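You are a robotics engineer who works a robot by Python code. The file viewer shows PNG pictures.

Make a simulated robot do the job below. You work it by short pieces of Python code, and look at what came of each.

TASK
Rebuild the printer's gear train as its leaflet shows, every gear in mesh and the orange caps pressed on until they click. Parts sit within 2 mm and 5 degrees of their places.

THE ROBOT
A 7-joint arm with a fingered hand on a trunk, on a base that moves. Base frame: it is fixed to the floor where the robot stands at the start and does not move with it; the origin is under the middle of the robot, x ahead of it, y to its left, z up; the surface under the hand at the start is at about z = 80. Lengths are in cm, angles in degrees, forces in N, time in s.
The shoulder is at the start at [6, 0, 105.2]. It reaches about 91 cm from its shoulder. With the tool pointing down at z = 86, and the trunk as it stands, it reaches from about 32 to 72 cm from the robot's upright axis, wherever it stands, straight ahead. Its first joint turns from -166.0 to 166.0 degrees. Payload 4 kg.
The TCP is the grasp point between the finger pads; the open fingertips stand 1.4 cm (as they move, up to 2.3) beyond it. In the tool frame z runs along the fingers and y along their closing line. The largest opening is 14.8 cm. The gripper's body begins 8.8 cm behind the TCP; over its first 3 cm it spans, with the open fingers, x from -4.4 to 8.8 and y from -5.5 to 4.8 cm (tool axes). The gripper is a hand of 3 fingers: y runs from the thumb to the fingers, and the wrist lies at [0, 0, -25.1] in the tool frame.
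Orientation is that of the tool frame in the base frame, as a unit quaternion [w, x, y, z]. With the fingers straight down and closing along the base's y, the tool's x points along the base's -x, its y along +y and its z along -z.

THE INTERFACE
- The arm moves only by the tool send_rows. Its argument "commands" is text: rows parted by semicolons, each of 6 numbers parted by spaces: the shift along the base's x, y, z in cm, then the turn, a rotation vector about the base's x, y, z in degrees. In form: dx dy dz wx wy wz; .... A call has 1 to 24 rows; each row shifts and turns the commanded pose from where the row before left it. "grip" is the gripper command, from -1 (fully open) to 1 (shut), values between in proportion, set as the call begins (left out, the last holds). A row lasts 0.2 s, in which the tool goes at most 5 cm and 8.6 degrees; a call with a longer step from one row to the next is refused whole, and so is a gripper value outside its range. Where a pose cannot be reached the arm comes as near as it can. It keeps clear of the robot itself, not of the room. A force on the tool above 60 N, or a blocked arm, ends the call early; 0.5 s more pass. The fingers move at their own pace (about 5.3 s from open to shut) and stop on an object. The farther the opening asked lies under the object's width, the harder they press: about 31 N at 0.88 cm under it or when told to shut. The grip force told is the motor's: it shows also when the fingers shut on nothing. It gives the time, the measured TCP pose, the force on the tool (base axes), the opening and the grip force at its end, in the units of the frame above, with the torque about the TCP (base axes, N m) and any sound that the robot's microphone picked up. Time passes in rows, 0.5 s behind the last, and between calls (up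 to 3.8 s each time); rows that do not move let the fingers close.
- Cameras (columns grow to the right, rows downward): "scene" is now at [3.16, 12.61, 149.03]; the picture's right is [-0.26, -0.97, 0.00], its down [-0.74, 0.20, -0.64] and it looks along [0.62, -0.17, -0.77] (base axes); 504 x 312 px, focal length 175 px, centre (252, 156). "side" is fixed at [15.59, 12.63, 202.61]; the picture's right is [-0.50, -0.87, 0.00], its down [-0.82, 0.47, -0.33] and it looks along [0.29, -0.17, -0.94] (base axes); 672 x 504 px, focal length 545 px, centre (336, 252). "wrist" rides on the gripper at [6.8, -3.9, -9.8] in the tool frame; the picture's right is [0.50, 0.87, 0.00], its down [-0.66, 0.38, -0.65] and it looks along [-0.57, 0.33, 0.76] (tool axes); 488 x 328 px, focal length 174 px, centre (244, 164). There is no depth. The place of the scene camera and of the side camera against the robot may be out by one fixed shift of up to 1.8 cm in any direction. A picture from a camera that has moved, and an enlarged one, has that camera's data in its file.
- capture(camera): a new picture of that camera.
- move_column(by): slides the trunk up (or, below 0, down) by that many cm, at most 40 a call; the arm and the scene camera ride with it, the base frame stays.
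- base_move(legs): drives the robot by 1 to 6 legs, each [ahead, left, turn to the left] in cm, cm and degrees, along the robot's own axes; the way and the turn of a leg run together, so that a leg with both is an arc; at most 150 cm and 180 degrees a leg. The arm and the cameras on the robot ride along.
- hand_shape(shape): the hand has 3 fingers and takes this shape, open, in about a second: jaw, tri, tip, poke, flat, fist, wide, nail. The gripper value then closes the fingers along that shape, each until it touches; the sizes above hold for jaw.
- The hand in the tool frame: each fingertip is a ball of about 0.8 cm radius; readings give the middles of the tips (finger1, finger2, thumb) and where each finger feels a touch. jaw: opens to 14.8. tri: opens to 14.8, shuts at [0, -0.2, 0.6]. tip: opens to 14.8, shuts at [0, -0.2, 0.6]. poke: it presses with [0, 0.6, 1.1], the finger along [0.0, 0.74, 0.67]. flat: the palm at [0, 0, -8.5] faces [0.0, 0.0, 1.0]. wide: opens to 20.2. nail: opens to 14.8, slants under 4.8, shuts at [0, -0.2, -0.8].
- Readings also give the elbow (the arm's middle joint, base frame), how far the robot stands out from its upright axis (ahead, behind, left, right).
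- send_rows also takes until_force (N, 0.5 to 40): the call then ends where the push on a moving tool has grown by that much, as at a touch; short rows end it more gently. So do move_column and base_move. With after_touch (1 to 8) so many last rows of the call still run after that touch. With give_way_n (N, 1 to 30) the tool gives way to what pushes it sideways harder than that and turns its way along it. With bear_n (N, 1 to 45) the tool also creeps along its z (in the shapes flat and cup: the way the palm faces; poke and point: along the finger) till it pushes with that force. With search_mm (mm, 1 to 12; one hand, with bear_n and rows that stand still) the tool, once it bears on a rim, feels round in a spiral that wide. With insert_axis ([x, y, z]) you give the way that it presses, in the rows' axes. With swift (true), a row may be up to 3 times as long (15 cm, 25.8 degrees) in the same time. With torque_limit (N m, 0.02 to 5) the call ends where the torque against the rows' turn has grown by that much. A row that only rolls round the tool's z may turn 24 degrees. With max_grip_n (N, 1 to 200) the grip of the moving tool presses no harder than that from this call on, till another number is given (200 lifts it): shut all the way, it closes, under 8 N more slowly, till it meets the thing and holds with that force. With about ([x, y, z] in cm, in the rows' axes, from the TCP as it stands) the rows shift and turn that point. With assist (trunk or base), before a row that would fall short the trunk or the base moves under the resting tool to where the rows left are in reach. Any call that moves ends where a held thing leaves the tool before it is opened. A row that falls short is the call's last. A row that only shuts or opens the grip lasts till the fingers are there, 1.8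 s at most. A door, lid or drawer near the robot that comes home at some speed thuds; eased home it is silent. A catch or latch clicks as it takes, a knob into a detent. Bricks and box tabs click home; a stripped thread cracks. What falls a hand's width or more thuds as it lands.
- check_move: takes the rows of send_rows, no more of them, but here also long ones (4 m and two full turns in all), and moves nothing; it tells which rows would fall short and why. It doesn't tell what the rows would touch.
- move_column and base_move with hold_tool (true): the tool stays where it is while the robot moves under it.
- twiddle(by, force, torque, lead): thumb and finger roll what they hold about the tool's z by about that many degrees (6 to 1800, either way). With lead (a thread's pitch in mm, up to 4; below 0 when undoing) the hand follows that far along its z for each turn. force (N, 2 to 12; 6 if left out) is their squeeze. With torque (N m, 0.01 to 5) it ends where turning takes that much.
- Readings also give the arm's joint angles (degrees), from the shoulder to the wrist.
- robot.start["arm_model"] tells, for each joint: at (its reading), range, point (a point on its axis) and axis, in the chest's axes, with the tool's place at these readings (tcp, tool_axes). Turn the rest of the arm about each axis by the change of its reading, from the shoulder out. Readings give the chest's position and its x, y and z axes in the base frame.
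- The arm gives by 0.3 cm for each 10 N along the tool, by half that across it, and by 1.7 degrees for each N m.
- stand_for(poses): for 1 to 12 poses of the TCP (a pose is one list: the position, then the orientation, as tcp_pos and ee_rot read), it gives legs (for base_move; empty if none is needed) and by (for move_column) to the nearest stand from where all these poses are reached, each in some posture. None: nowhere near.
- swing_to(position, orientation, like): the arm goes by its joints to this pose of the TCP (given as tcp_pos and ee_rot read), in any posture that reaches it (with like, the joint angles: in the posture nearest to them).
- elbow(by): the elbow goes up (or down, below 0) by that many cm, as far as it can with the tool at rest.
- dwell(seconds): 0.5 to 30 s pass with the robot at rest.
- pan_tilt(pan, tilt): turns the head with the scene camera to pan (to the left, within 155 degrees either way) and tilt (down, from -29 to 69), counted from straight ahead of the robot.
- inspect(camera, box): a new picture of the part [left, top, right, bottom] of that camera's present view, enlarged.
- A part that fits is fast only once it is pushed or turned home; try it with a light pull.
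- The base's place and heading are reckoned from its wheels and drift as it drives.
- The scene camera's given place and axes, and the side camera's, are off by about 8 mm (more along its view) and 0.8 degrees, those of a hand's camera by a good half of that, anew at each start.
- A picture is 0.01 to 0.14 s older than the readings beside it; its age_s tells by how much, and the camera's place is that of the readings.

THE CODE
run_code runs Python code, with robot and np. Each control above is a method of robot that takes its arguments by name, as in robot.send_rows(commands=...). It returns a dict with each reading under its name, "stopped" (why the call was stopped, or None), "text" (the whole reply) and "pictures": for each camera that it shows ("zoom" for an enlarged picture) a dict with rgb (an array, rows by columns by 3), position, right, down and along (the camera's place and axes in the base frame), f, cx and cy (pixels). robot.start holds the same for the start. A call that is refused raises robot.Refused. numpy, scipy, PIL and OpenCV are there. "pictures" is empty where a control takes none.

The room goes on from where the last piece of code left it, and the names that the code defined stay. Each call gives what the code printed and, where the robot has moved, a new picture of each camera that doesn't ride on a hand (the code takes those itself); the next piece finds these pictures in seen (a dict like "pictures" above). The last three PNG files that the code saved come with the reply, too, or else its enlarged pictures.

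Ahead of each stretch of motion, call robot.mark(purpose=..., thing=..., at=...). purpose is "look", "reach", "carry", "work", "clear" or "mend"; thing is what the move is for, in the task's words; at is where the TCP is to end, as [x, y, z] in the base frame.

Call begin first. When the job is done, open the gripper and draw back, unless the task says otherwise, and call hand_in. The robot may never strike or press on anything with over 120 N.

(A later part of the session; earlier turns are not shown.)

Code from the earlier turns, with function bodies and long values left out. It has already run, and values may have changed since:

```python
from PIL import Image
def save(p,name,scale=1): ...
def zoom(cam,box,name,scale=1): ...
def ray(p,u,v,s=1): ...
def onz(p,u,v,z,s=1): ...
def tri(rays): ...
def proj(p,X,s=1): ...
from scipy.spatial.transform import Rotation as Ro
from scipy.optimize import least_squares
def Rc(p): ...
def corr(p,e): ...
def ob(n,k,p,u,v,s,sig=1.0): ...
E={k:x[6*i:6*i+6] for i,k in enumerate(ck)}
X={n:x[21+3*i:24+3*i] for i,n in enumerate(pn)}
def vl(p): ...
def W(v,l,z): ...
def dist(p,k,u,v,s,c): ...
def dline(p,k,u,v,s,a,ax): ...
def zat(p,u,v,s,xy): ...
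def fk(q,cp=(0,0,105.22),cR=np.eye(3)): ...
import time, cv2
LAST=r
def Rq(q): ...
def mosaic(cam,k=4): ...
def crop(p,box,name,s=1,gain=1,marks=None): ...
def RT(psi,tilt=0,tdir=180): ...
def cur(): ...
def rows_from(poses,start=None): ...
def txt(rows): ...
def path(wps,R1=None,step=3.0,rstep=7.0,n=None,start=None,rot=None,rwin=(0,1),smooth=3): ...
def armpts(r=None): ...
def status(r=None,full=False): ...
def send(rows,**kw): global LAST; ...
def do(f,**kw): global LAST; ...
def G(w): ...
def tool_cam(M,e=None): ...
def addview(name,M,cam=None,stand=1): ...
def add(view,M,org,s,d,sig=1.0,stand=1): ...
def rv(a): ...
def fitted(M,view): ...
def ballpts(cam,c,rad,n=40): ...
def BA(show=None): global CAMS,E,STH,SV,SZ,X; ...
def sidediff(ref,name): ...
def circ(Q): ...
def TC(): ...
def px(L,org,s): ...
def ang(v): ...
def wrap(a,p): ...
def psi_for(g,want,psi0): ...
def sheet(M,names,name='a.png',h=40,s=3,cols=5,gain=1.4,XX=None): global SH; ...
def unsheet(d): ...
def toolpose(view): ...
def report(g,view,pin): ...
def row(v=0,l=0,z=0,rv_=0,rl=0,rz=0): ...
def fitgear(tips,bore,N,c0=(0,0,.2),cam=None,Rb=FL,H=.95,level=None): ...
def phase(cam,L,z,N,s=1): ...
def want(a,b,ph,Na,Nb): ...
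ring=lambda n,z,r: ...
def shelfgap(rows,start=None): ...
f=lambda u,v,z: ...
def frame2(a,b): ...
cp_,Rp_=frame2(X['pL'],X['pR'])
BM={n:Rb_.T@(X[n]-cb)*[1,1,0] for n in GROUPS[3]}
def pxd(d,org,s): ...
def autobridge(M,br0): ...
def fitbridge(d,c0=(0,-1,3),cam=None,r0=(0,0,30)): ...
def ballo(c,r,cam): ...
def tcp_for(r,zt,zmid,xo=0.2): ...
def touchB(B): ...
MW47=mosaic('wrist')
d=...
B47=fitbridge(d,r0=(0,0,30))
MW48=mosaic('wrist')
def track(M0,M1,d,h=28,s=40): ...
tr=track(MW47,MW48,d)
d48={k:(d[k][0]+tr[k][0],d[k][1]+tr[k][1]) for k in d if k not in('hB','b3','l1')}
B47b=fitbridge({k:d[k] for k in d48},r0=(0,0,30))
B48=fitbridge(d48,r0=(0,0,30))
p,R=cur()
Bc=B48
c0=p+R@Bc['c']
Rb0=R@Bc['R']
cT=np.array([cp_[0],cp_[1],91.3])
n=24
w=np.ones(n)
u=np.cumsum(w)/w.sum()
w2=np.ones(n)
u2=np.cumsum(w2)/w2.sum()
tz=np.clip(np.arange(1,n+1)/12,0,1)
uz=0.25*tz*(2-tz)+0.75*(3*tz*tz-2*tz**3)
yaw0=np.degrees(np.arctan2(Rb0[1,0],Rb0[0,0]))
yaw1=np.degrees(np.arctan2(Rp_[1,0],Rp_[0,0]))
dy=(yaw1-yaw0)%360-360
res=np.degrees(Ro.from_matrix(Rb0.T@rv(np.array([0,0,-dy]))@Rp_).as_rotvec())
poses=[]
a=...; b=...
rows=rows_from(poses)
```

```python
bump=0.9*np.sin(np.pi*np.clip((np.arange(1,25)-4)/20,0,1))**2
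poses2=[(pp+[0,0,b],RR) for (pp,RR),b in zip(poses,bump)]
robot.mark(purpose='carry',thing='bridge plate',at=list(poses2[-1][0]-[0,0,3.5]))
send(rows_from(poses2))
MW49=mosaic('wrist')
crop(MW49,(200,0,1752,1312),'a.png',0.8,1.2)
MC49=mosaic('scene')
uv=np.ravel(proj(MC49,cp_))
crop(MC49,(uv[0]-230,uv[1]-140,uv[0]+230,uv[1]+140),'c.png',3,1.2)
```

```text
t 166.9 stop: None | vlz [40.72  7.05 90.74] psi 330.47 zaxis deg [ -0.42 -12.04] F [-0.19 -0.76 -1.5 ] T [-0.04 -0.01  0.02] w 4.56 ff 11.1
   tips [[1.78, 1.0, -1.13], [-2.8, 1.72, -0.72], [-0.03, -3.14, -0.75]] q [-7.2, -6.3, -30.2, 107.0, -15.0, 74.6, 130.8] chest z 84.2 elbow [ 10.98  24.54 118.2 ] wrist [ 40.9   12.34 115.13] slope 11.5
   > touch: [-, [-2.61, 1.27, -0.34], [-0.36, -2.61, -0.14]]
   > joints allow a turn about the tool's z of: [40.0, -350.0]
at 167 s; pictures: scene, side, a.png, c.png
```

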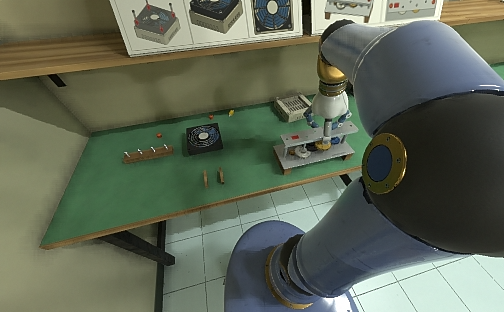

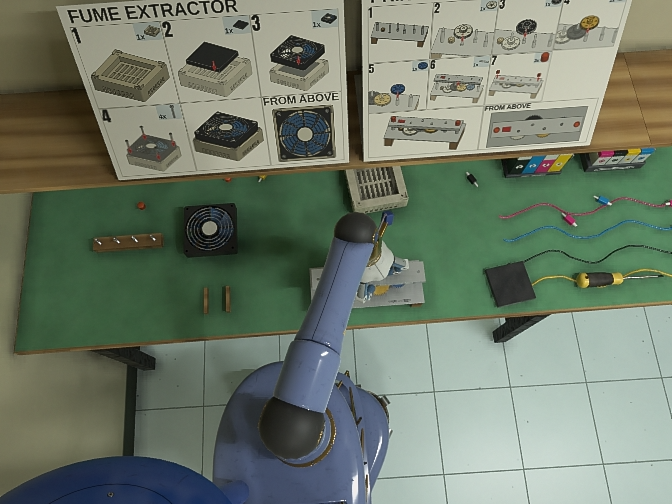

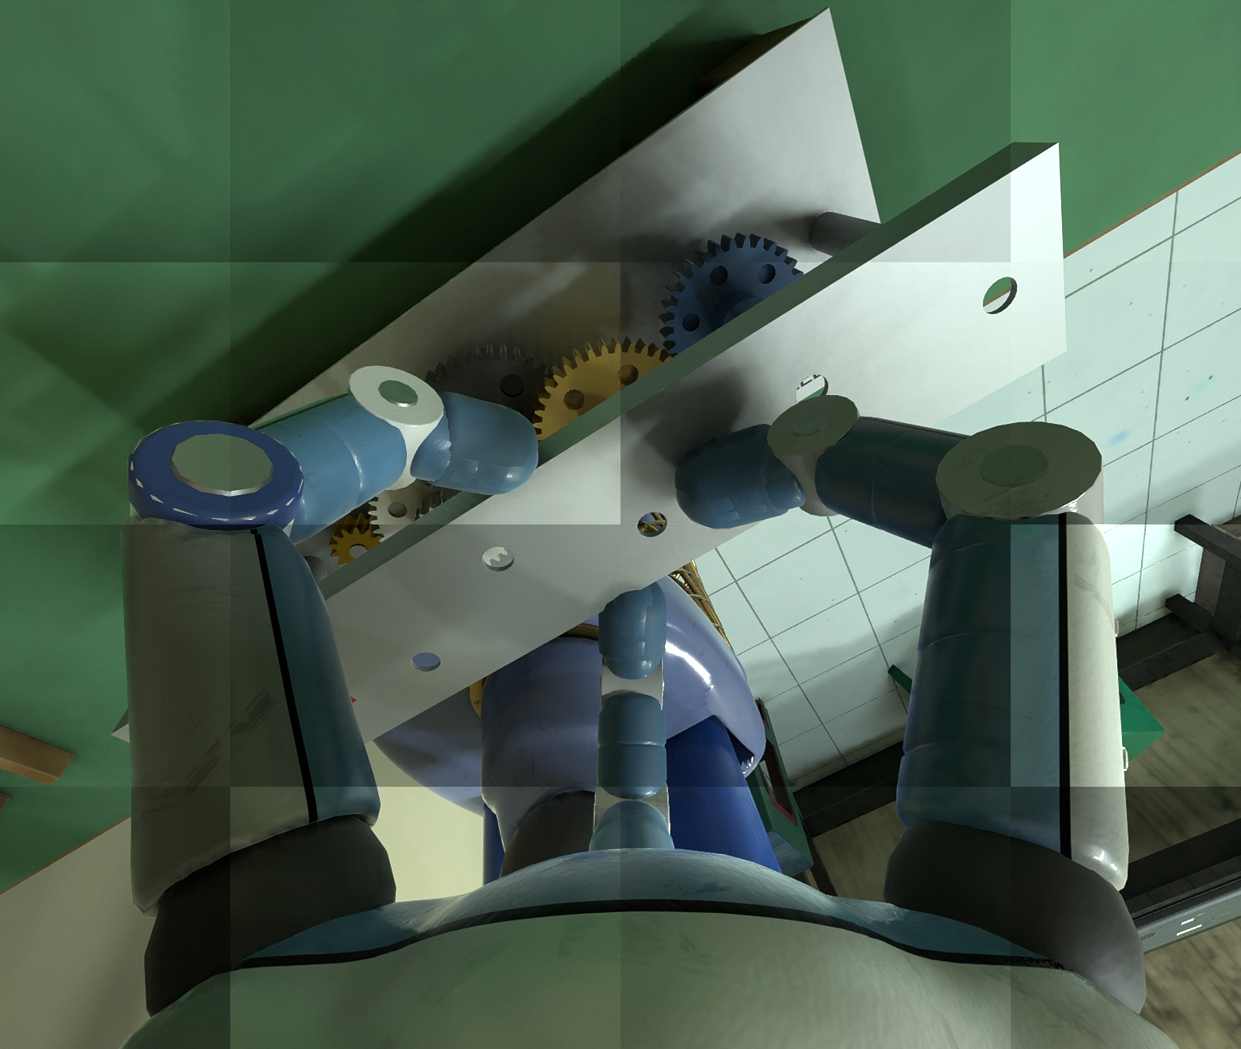

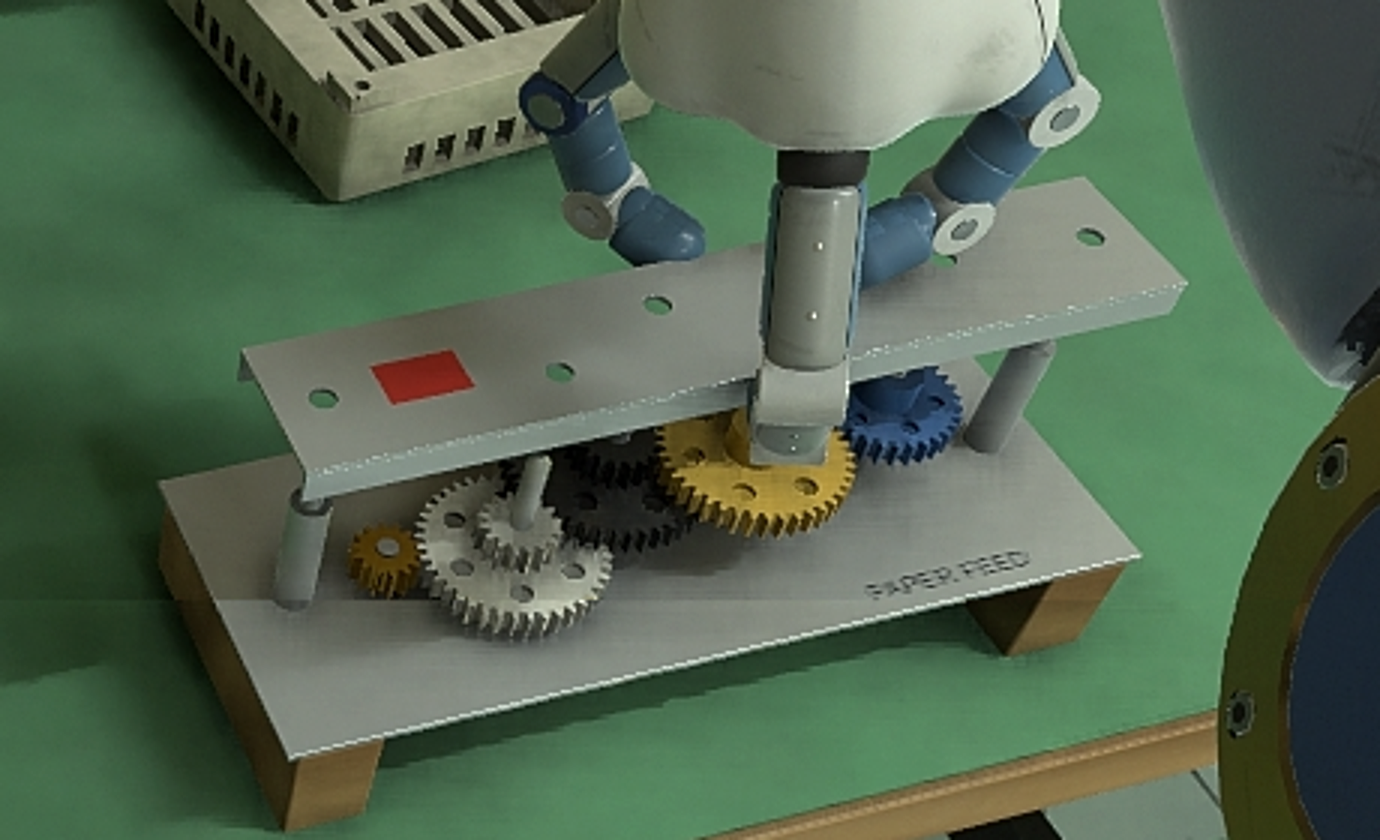

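```python
for k,v in X.items(): print(k,vl(v))
MS49=mosaic('side')
uv=np.ravel(proj(corr(MS49,E['side']),cp_)); print(uv)
crop(MS49,(1200,950,1760,1290),'b.png',2.5,1.2)
uv=np.ravel(proj(MC49,cp_)); print(int(uv[0]-230),int(uv[1]-140))
```

```text
b1 [53.15 77.49 81.1 ]
b2 [52.4  53.66 81.1 ]
b3 [48.01 53.78 81.09]
b4 [48.74 77.58 81.1 ]
bench [32.25 89.69 79.16]
box1 [60.54  9.1  84.06]
box2 [61.66 -1.34 84.07]
cFL [45.61 21.73 83.74]
cFR [45.47 -3.2  83.74]
cNL [35.66 21.78 83.74]
cNR [35.54 -3.13 83.74]
cap1 [65.85 61.31 81.29]
cap2 [71.53 40.33 81.3 ]
footL [35.69 21.92 79.15]
footR [35.7  -2.67 79.16]
gB [ 51.03 -14.41  81.65]
gK [41.51 61.41 81.66]
gW [59.4  20.31 81.66]
gY [43.86 31.86 81.65]
hB [50.43 72.2  81.1 ]
hK [49.77 64.41 81.1 ]
hL [50.25 55.03 81.1 ]
hR [50.9  76.27 81.1 ]
hW [51.18 60.92 81.1 ]
hY [51.24 67.75 81.1 ]
lf1 [ 56.33  13.14 113.24]
lf2 [ 56.31   8.64 113.2 ]
mot [40.61 17.08 84.96]
pB [40.88  2.57 88.33]
pK [41.36 10.33 88.32]
pL [40.63 19.67 88.6 ]
pR [40.52 -1.48 88.6 ]
pW [39.84 13.79 88.33]
pY [39.97  6.98 88.32]
[1470.19 1117.44]
1040 424
at 167 s; pictures: b.png
```

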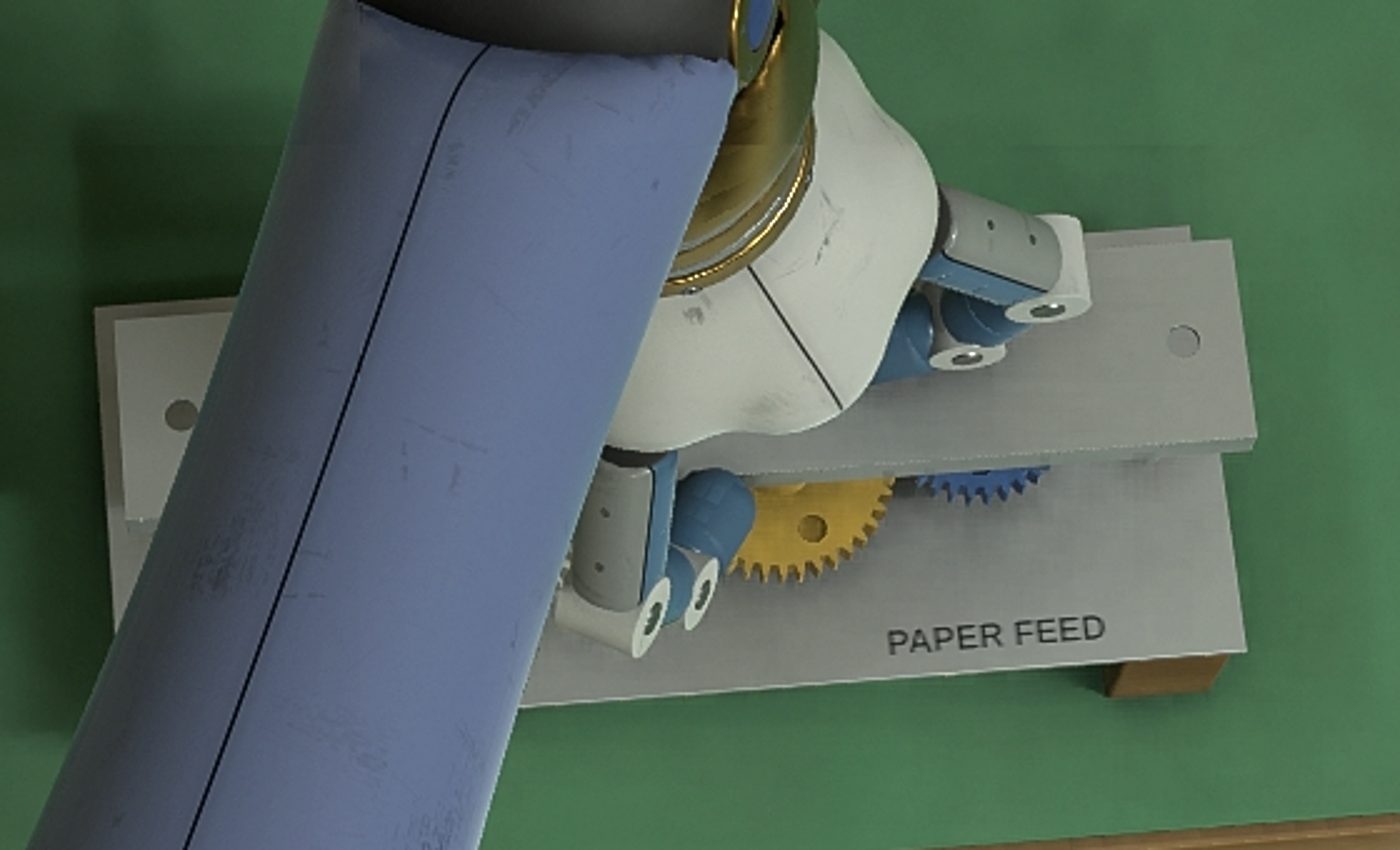

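```python
def jointfit(obs,c0,R0_):
    def res(x):
        c=c0+x[:3]; Rb=rv(x[3:6])@R0_; r=[]
        for i,(M,d) in enumerate(obs):
            e=x[6+6*i:12+6*i]; cam=corr(M,E[M['cam']]+e)
            Pw=np.array([c+Rb@BM[k] if k in BM else X[k] for k in d])
            r+=list(((proj(cam,Pw)-np.array(list(d.values())))/(1.0 if M['cam']=='wrist' else .5)).ravel())
            r+=list(e/(np.array([.15]*3+[.25]*3) if M['cam']=='wrist' else np.array([.1]*3+[.08]*3)))
        return np.array(r)
    s=least_squares(res,np.zeros(6+6*len(obs)),loss='soft_l1',f_scale=2); x=s.x
    print('rms',np.sqrt(np.mean(s.fun**2)),'max',np.abs(s.fun).max(),'sd',np.sqrt(np.diag(np.linalg.inv(s.jac.T@s.jac)))[:6]); print(x[6:].reshape(-1,6))
    c=c0+x[:3]; Rb=rv(x[3:6])@R0_
    print('centre',vl(c),'rot vs pins (bench axes)',vl(np.degrees(Ro.from_matrix(Rb@Rp_.T).as_rotvec())))
    for k in 'LWKYBR': print(k,vl(c+Rb@BM['h'+k]-X['p'+k]))
    return c,Rb
ow=pxd(dict(hR=(999.5,295),hY=(652.3,524.5),hK=(497.5,559),hW=(426.3,662),b1=(1067,351),b4=(1059,142.5),b3=(111.5,735),l1=(356.5,700),cFR=(829,8),mot=(358,551)),(200,0),.8)
oc=pxd(dict(hL=(323,398.5),hW=(559.5,371.5),hK=(657.5,305),hR=(1091,237),b3=(242,350),b2=(305,471),b1=(1187,284),b4=(1085,177),cFL=(159,482),cNL=(291,757),cNR=(1141,555),mot=(389,546)),(1040,424),3)
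os_=pxd(dict(hL=(180.5,414.5),hR=(1183.5,341),b3=(114.5,320),b2=(126,520),b4=(1231,239),b1=(1256,437),cFL=(94,307),cFR=(1189,226),cNR=(1247,651)),(1200,950),2.5)
c49,R49=jointfit([(MW49,ow),(MC49,oc),(MS49,os_)],cT,Rp_)
_=jointfit([(MC49,oc),(MS49,os_)],cT,Rp_)
B49=fitbridge({k:v for k,v in ow.items() if k in BM})
```

```text
rms 0.5910923040791994 max 1.7755916219421124 sd [0.02 0.02 0.03 0.15 0.27 0.06]
[[-0.04  0.05 -0.01 -0.13 -0.08 -0.07]
 [-0.01  0.   -0.05  0.01 -0.03 -0.02]
 [-0.08  0.02 -0.04 -0.03 -0.05  0.03]]
centre [40.58  9.26 91.37] rot vs pins (bench axes) [-0.26  0.17 -0.2 ]
L [0.04 0.19 2.72]
W [0.02 0.18 3.01]
K [-0.    0.18  3.04]
Y [-0.01  0.17  3.05]
B [-0.02  0.16  3.06]
R [-0.04  0.15  2.81]
rms 0.5882561352072438 max 1.4588039390382619 sd [0.02 0.03 0.05 0.28 0.52 0.09]
[[-0.02  0.02 -0.02  0.01 -0.02 -0.02]
 [-0.06  0.   -0.02 -0.03 -0.05  0.06]]
centre [40.61  9.25 91.3 ] rot vs pins (bench axes) [-0.34  0.13 -0.28]
L [0.08 0.17 2.64]
W [0.06 0.17 2.94]
K [0.03 0.16 2.97]
Y [0.02 0.15 2.99]
B [0.   0.14 3.01]
R [-0.02  0.13  2.76]
bridge in tool [-1.65 -0.76 -1.  ] rot [  3.5  -11.17  30.31] rms 0.51 sd [0.01 0.01 0.01 0.18 0.08 0.04]
 tips in bridge frame [[ 3.75  0.22  0.9 ]
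 [ 0.32 -2.72 -0.2 ]
 [ 0.24  2.87 -0.23]]
at 167 s; pictures: none, as the robot has not moved
```

```python
def bridge_rows(c,Rb,ztop,ws):
    p,R=cur(); dR=Rp_@Rb.T; ct=np.array([cp_[0],cp_[1],ztop]); pt=ct+dR@(p-c)
    dr=np.degrees(Ro.from_matrix(dR).as_rotvec()); ws=np.array(ws,float); ws/=ws.sum()
    return np.array([np.r_[(pt-p)*w,dr*w] for w in ws])
rows=bridge_rows(c49,R49,89.1,[1,2,2,1.5,.7]); print(rows.sum(0))
send(rows,until_force=4)
MW50=mosaic('wrist'); crop(MW50,(200,0,1752,1312),'a.png',0.8,1.2)
MS50=mosaic('side'); crop(MS50,(1200,950,1760,1290),'b.png',2.5,1.2)
MC50=mosaic('scene'); crop(MC50,(1040,424,1500,704),'c.png',3,1.2)
```

```text
[-0.06 -0.15 -2.27  0.16 -0.26  0.2 ]
t 168.4 stop: None | vlz [40.7   6.93 88.53] psi 330.55 zaxis deg [ -0.38 -11.94] F [ 0.53 -0.19 -2.2 ] T [-0.05  0.01  0.  ] w 4.56 ff 10.4
   tips [[1.78, 1.0, -1.13], [-2.8, 1.72, -0.72], [-0.03, -3.14, -0.75]] q [-6.8, -5.6, -30.5, 110.3, -14.9, 70.7, 131.0] chest z 84.2 elbow [ 11.44  24.44 118.16] wrist [ 40.92  12.19 112.92] slope 15.4
   > touch: [-, [-2.66, 1.17, -0.36], [-0.39, -2.58, -0.07]]
   > joints allow a turn about the tool's z of: [40.0, -350.0]
at 168 s; pictures: scene, side, a.png, b.png, c.png
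```

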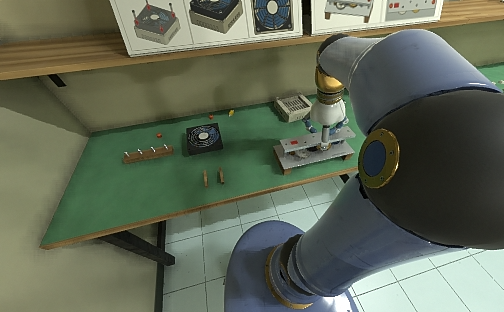

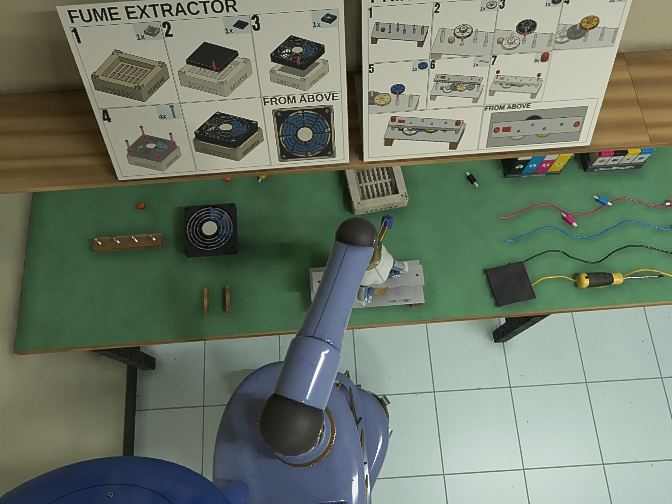

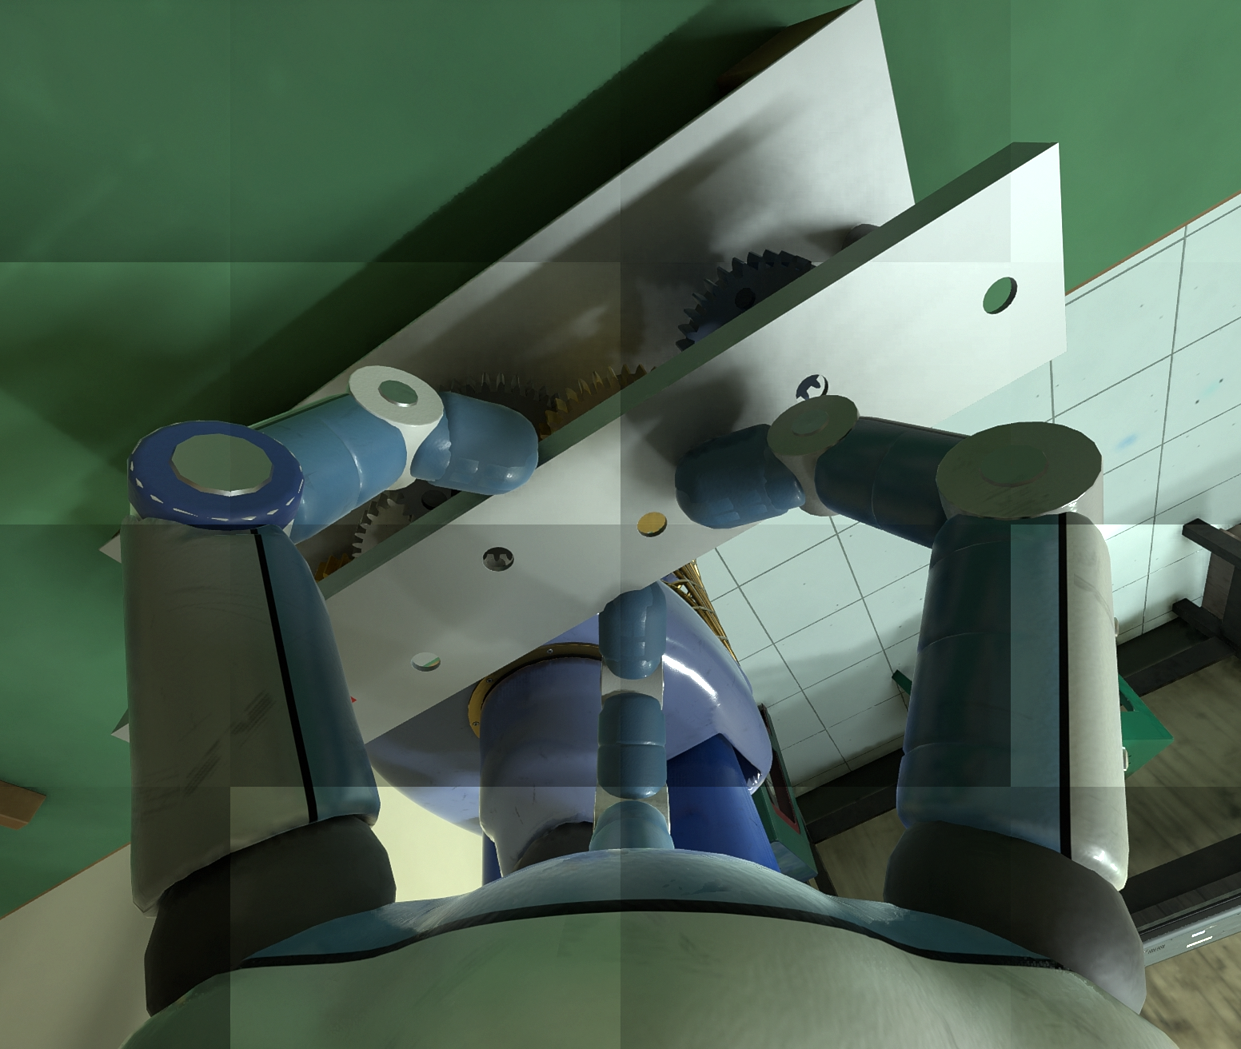

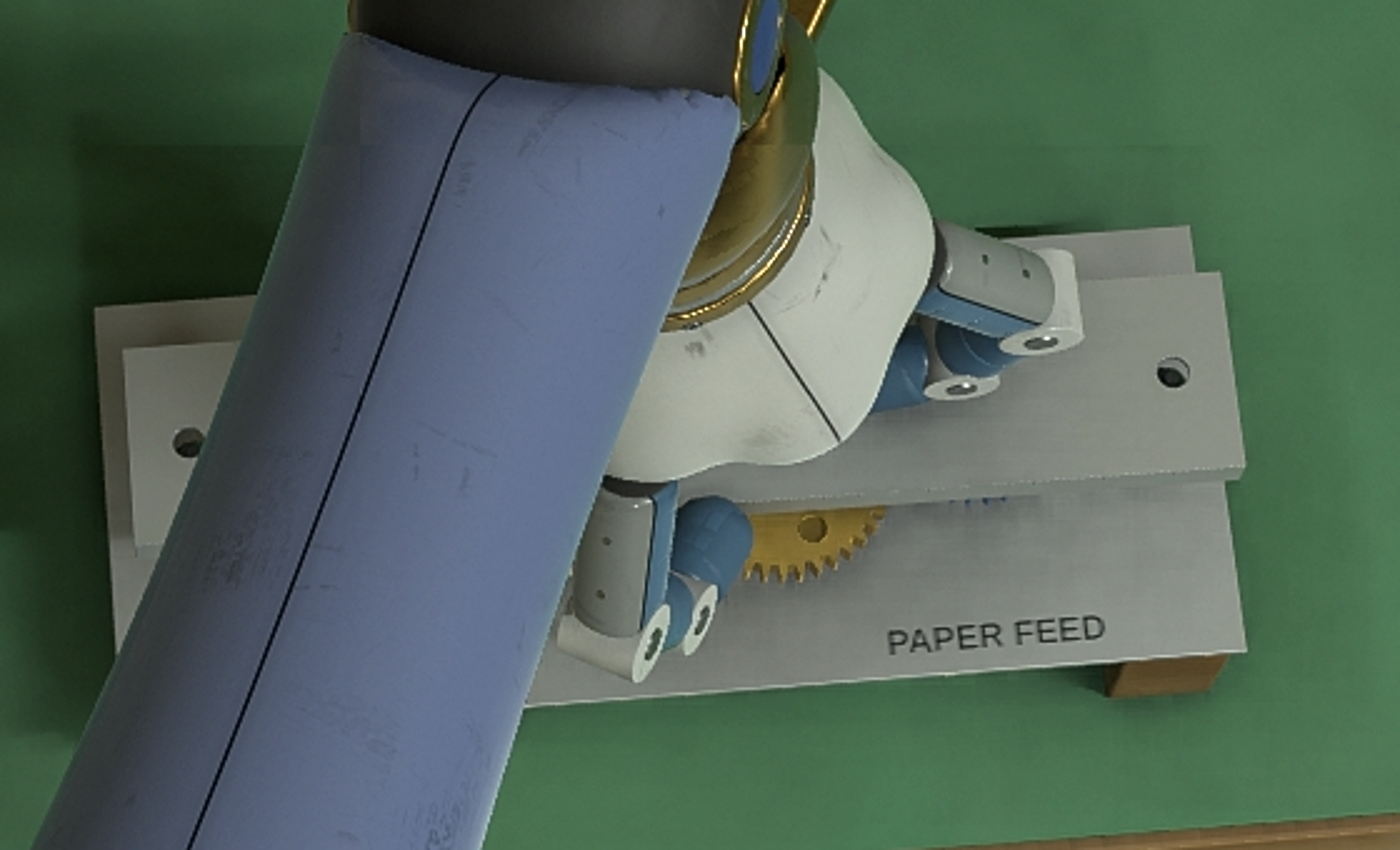

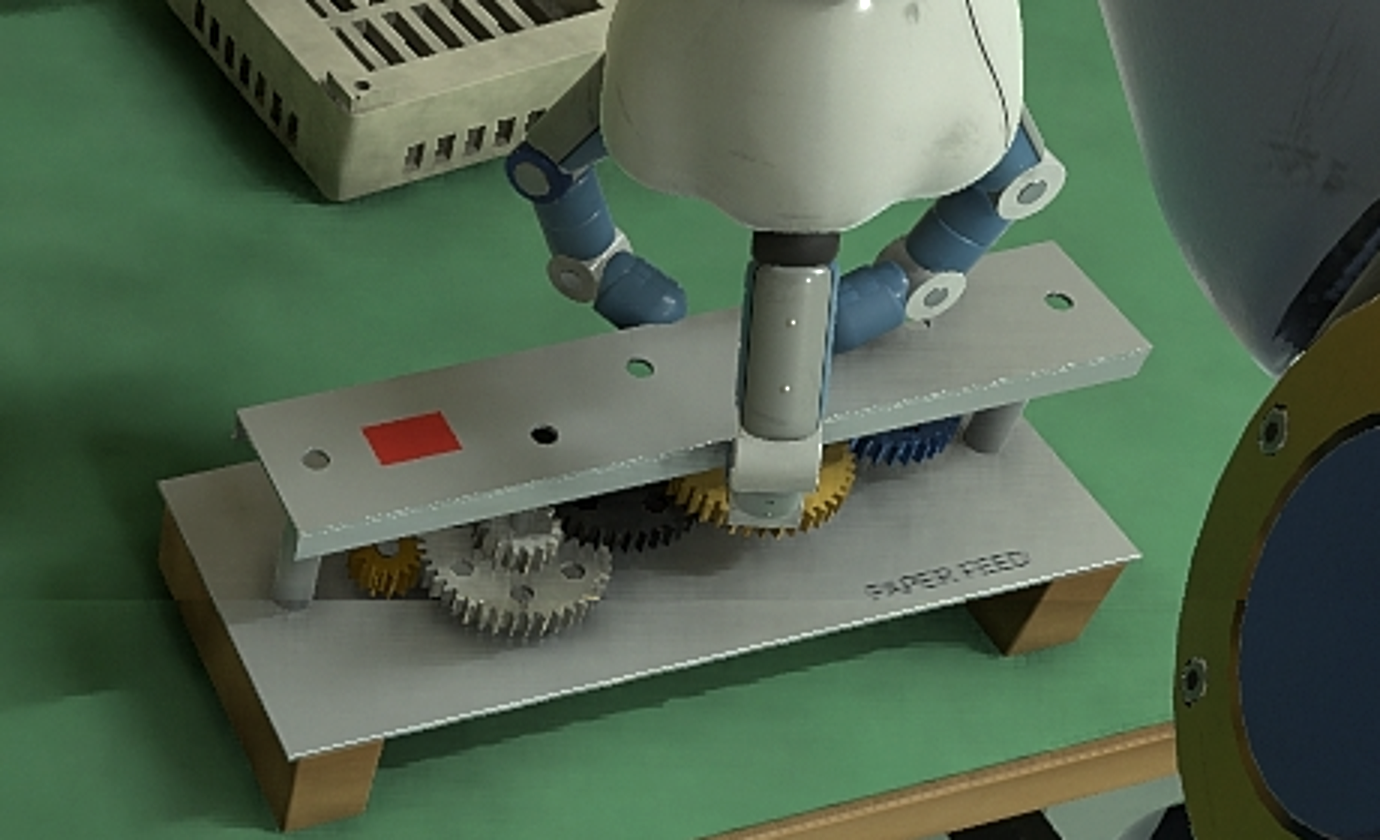

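```python
ow=pxd(dict(hR=(999.5,295.3),hY=(652.3,524.5),hK=(498,559),hW=(426.3,662),b1=(1067,351),b4=(1059,142.7),b3=(111.5,735),l1=(356.5,700),cFL=(99,549)),(200,0),.8)
oc=pxd(dict(hL=(316,459),hW=(544.5,435),hK=(640,367),hR=(1059,301),b3=(236,410),b2=(297,532),b1=(1152,348),b4=(1053,241),cFL=(159,482),cNL=(291,757),cNR=(1141,555)),(1040,424),3)
os_=pxd(dict(hL=(188.5,443),hR=(1173.5,372.5),b3=(123.5,349),b2=(135,547),b4=(1220,272),b1=(1245,466),cFL=(94,307),cFR=(1189,226),cNR=(1247,651)),(1200,950),2.5)
c50,R50=jointfit([(MW50,ow),(MC50,oc),(MS50,os_)],cT,Rp_)
XX={k:c50+R50@BM[k] for k in ['hL','hR']}
sheet(MS50,['hL','hR'],'a.png',h=16,s=16,gain=1.8,XX=XX)
cs=corr(MS50,E['side'])
for k in 'LR': print(k,'expected tip offset in tile px',(proj(cs,X['p'+k])-proj(cs,XX['h'+k]))*16)
```

```text
rms 0.5354550551045175 max 1.6923016449472925 sd [0.02 0.02 0.03 0.17 0.27 0.07]
[[-0.15  0.09  0.11 -0.18 -0.08 -0.12]
 [-0.03  0.01 -0.03  0.01 -0.01 -0.01]
 [-0.05  0.02 -0.02 -0.03 -0.06  0.03]]
centre [40.59  9.15 89.11] rot vs pins (bench axes) [-0.14  0.18 -0.25]
L [0.06 0.08 0.49]
W [0.03 0.07 0.77]
K [0.01 0.07 0.79]
Y [-0.    0.06  0.79]
B [-0.02  0.05  0.79]
R [-0.04  0.04  0.53]
L expected tip offset in tile px [29.86 54.6 ]
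R expected tip offset in tile px [-12.1   35.26]
at 168 s; pictures: a.png
```

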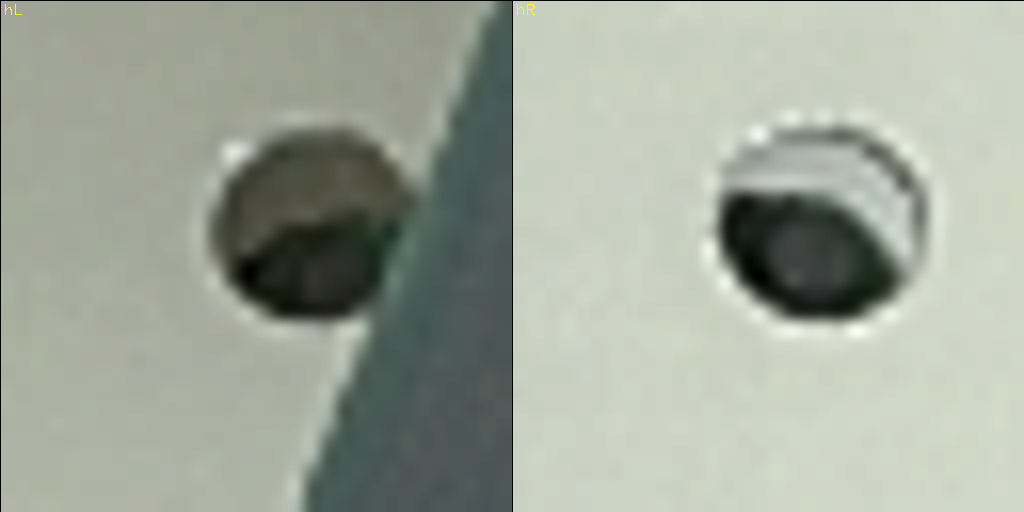

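```python
rows=[row(0.01,-0.03,-.2,0.1,-0.1,0.2),row(z=-.25),row(z=-.25),row(z=-.25),row(z=-.2),row(z=-.15),row(z=-.15),row(),row(),row()]
send(rows,until_force=6)
print(LAST['text'][-300:])
MW51=mosaic('wrist'); crop(MW51,(200,0,1752,1312),'a.png',0.8,1.2)
MS51=mosaic('side'); crop(MS51,(1200,950,1760,1290),'b.png',2.5,1.2)
MC51=mosaic('scene'); crop(MC51,(1040,424,1500,704),'c.png',3,1.2)
```

```text
t 170.6 stop: None | vlz [40.63  6.93 87.1 ] psi 330.74 zaxis deg [ -0.29 -11.37] F [ 0.7  -0.55  2.2 ] T [ 0.01  0.02 -0.02] w 4.56 ff 10.7
   tips [[1.78, 1.0, -1.13], [-2.8, 1.72, -0.72], [0.01, -3.14, -0.89]] q [-6.4, -5.1, -30.9, 112.4, -14.3, 68.0, 130.3] chest z 84.2 elbow [ 11.53  24.62 118.25] wrist [ 40.77  11.93 111.5 ] slope 18.0
   > mean force: [0.61, -0.81, 1.38]
   > touch: [-, [-2.57, 1.23, -0.36], [-0.38, -2.69, -0.12]]
   > joints allow a turn about the tool's z of: [40.0, -350.0]
t the tool's z of: [40.0, -350.0]
trunk travel left (down, up): [-27.9, 31.1]
robot x, y, heading: [15.67, 21.79, -25.0]
stands out: [45.1, 34.5, 32.0, 30.8]
chest position: [16.1, 21.76, 84.2]
chest axes: [[0.9049, -0.4256, 0.0], [0.4256, 0.9049, 0.0], [0.0, 0.0, 1.0]]
head pan, tilt: [-15.2, 50.3]
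at 171 s; pictures: scene, side, a.png, b.png, c.png
```

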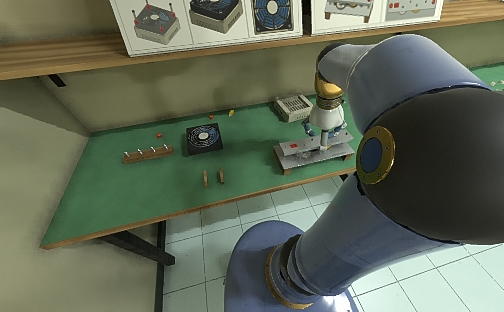

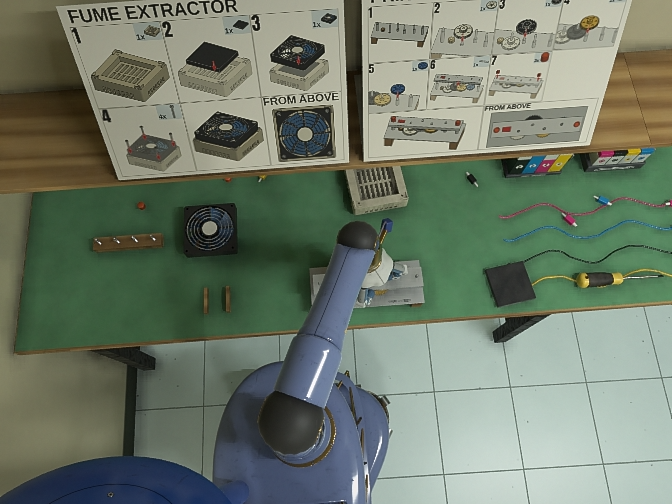

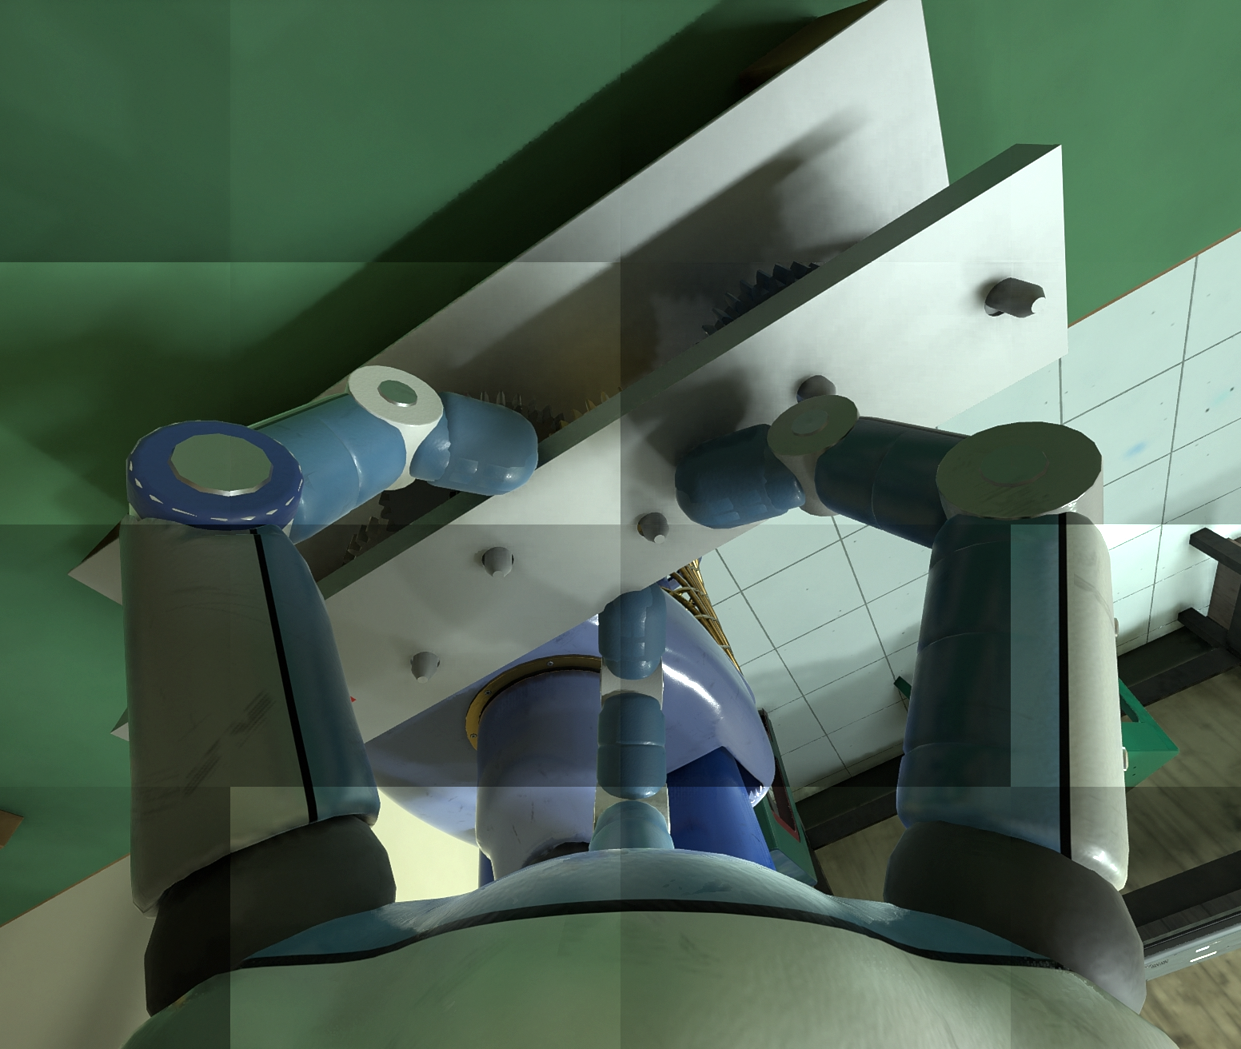

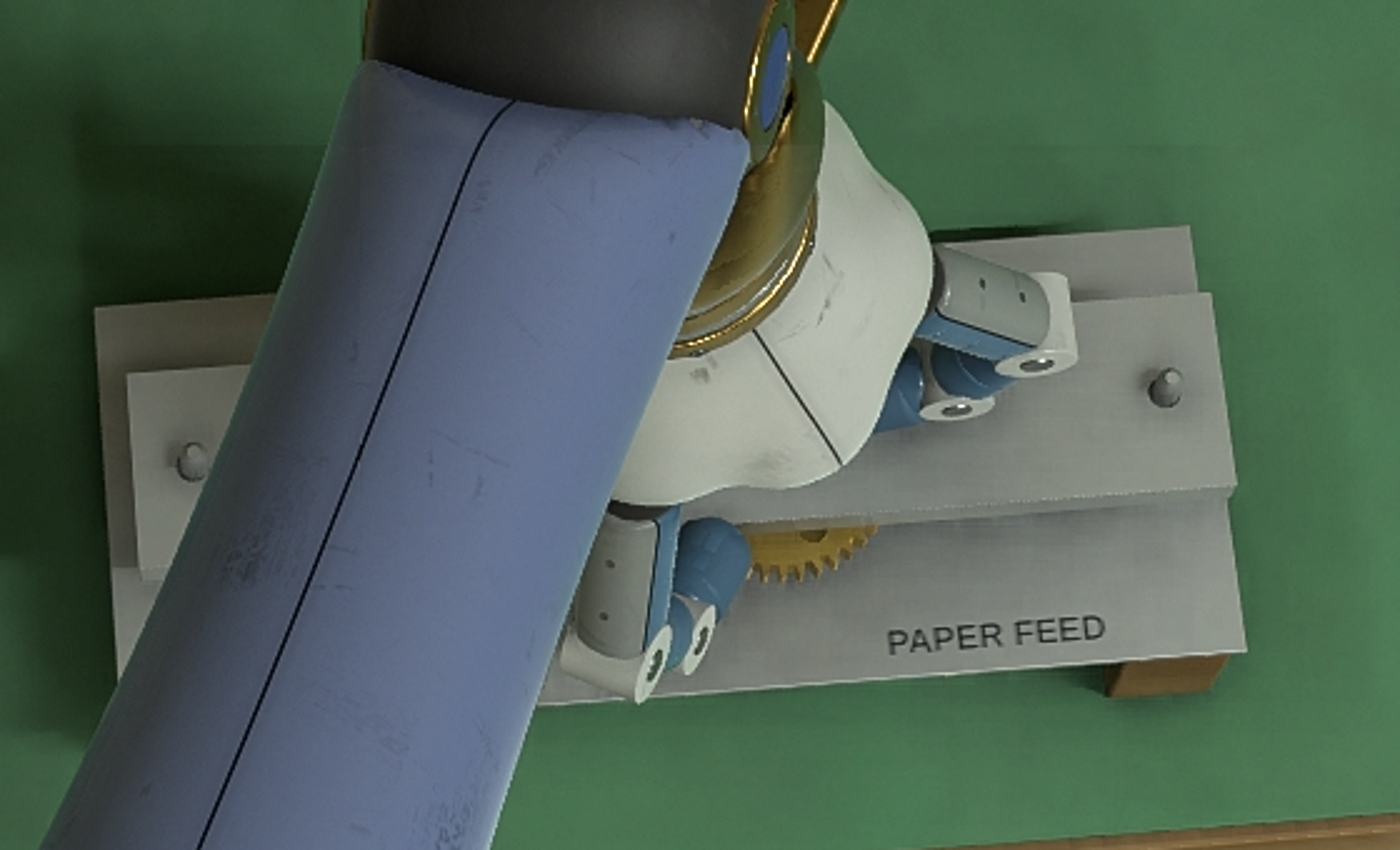

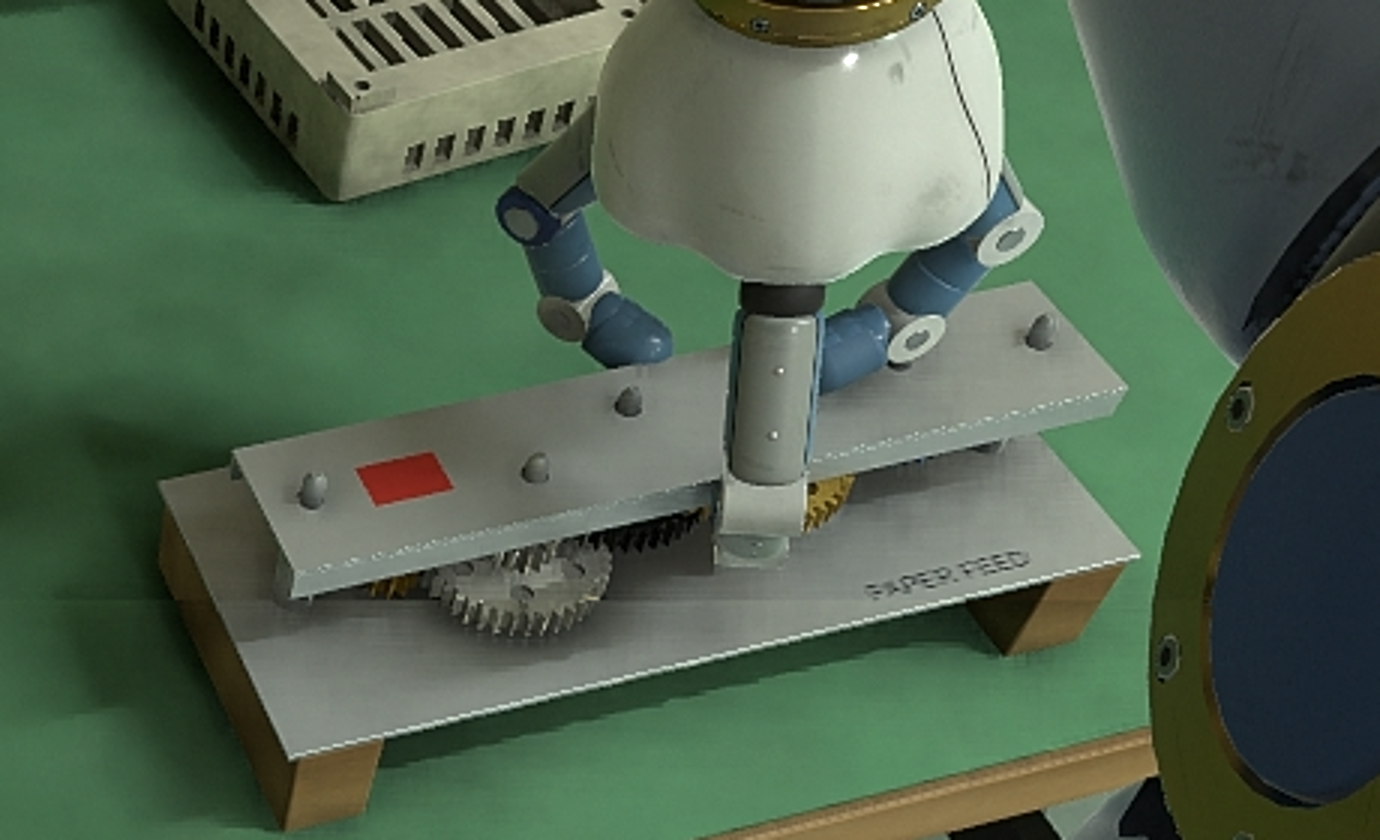

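```python
ow=pxd(dict(b1=(1068,353),b4=(1061,145),b3=(111,733),l1=(355.5,699),cFL=(68,574),pR=(1038.5,305),pY=(659,539.5),pK=(499.5,575),pW=(423.5,679)),(200,0),.8)
oc=pxd(dict(b3=(232,452),b2=(292,573),b1=(1129,388),b4=(1032,282),cFL=(159,482),cNL=(291,757),cNR=(1141,555)),(1040,424),3)
os_=pxd(dict(b3=(127,374),b2=(139,569),b4=(1211,293),b1=(1236,485),cFL=(94,307),cFR=(1189,226),cNR=(1247,651),pR=(1171,377)),(1200,950),2.5)
c51,R51=jointfit([(MW51,ow),(MC51,oc),(MS51,os_)],cT,Rp_)
crop(MS51,(340,600,1140,1100),'a.png',1.8,1.3)
crop(MC51,(440,380,1040,700),'b.png',2.4,1.3)
crop(MS51,(1440,180,2500,660),'c.png',1.4,1.1)
```

```text
rms 0.5903019622411101 max 1.6074973745771786 sd [0.01 0.01 0.02 0.17 0.27 0.06]
[[-0.07  0.09  0.11 -0.18 -0.02 -0.01]
 [-0.03 -0.01 -0.03  0.01 -0.01 -0.  ]
 [-0.06  0.02 -0.04 -0.03 -0.05  0.06]]
centre [40.51  9.16 87.68] rot vs pins (bench axes) [-0.01  0.03 -0.03]
L [-0.06  0.09 -0.92]
W [-0.06  0.08 -0.66]
K [-0.07  0.08 -0.64]
Y [-0.07  0.07 -0.65]
B [-0.06  0.06 -0.65]
R [-0.07  0.04 -0.92]
at 171 s; pictures: a.png, b.png, c.png
```

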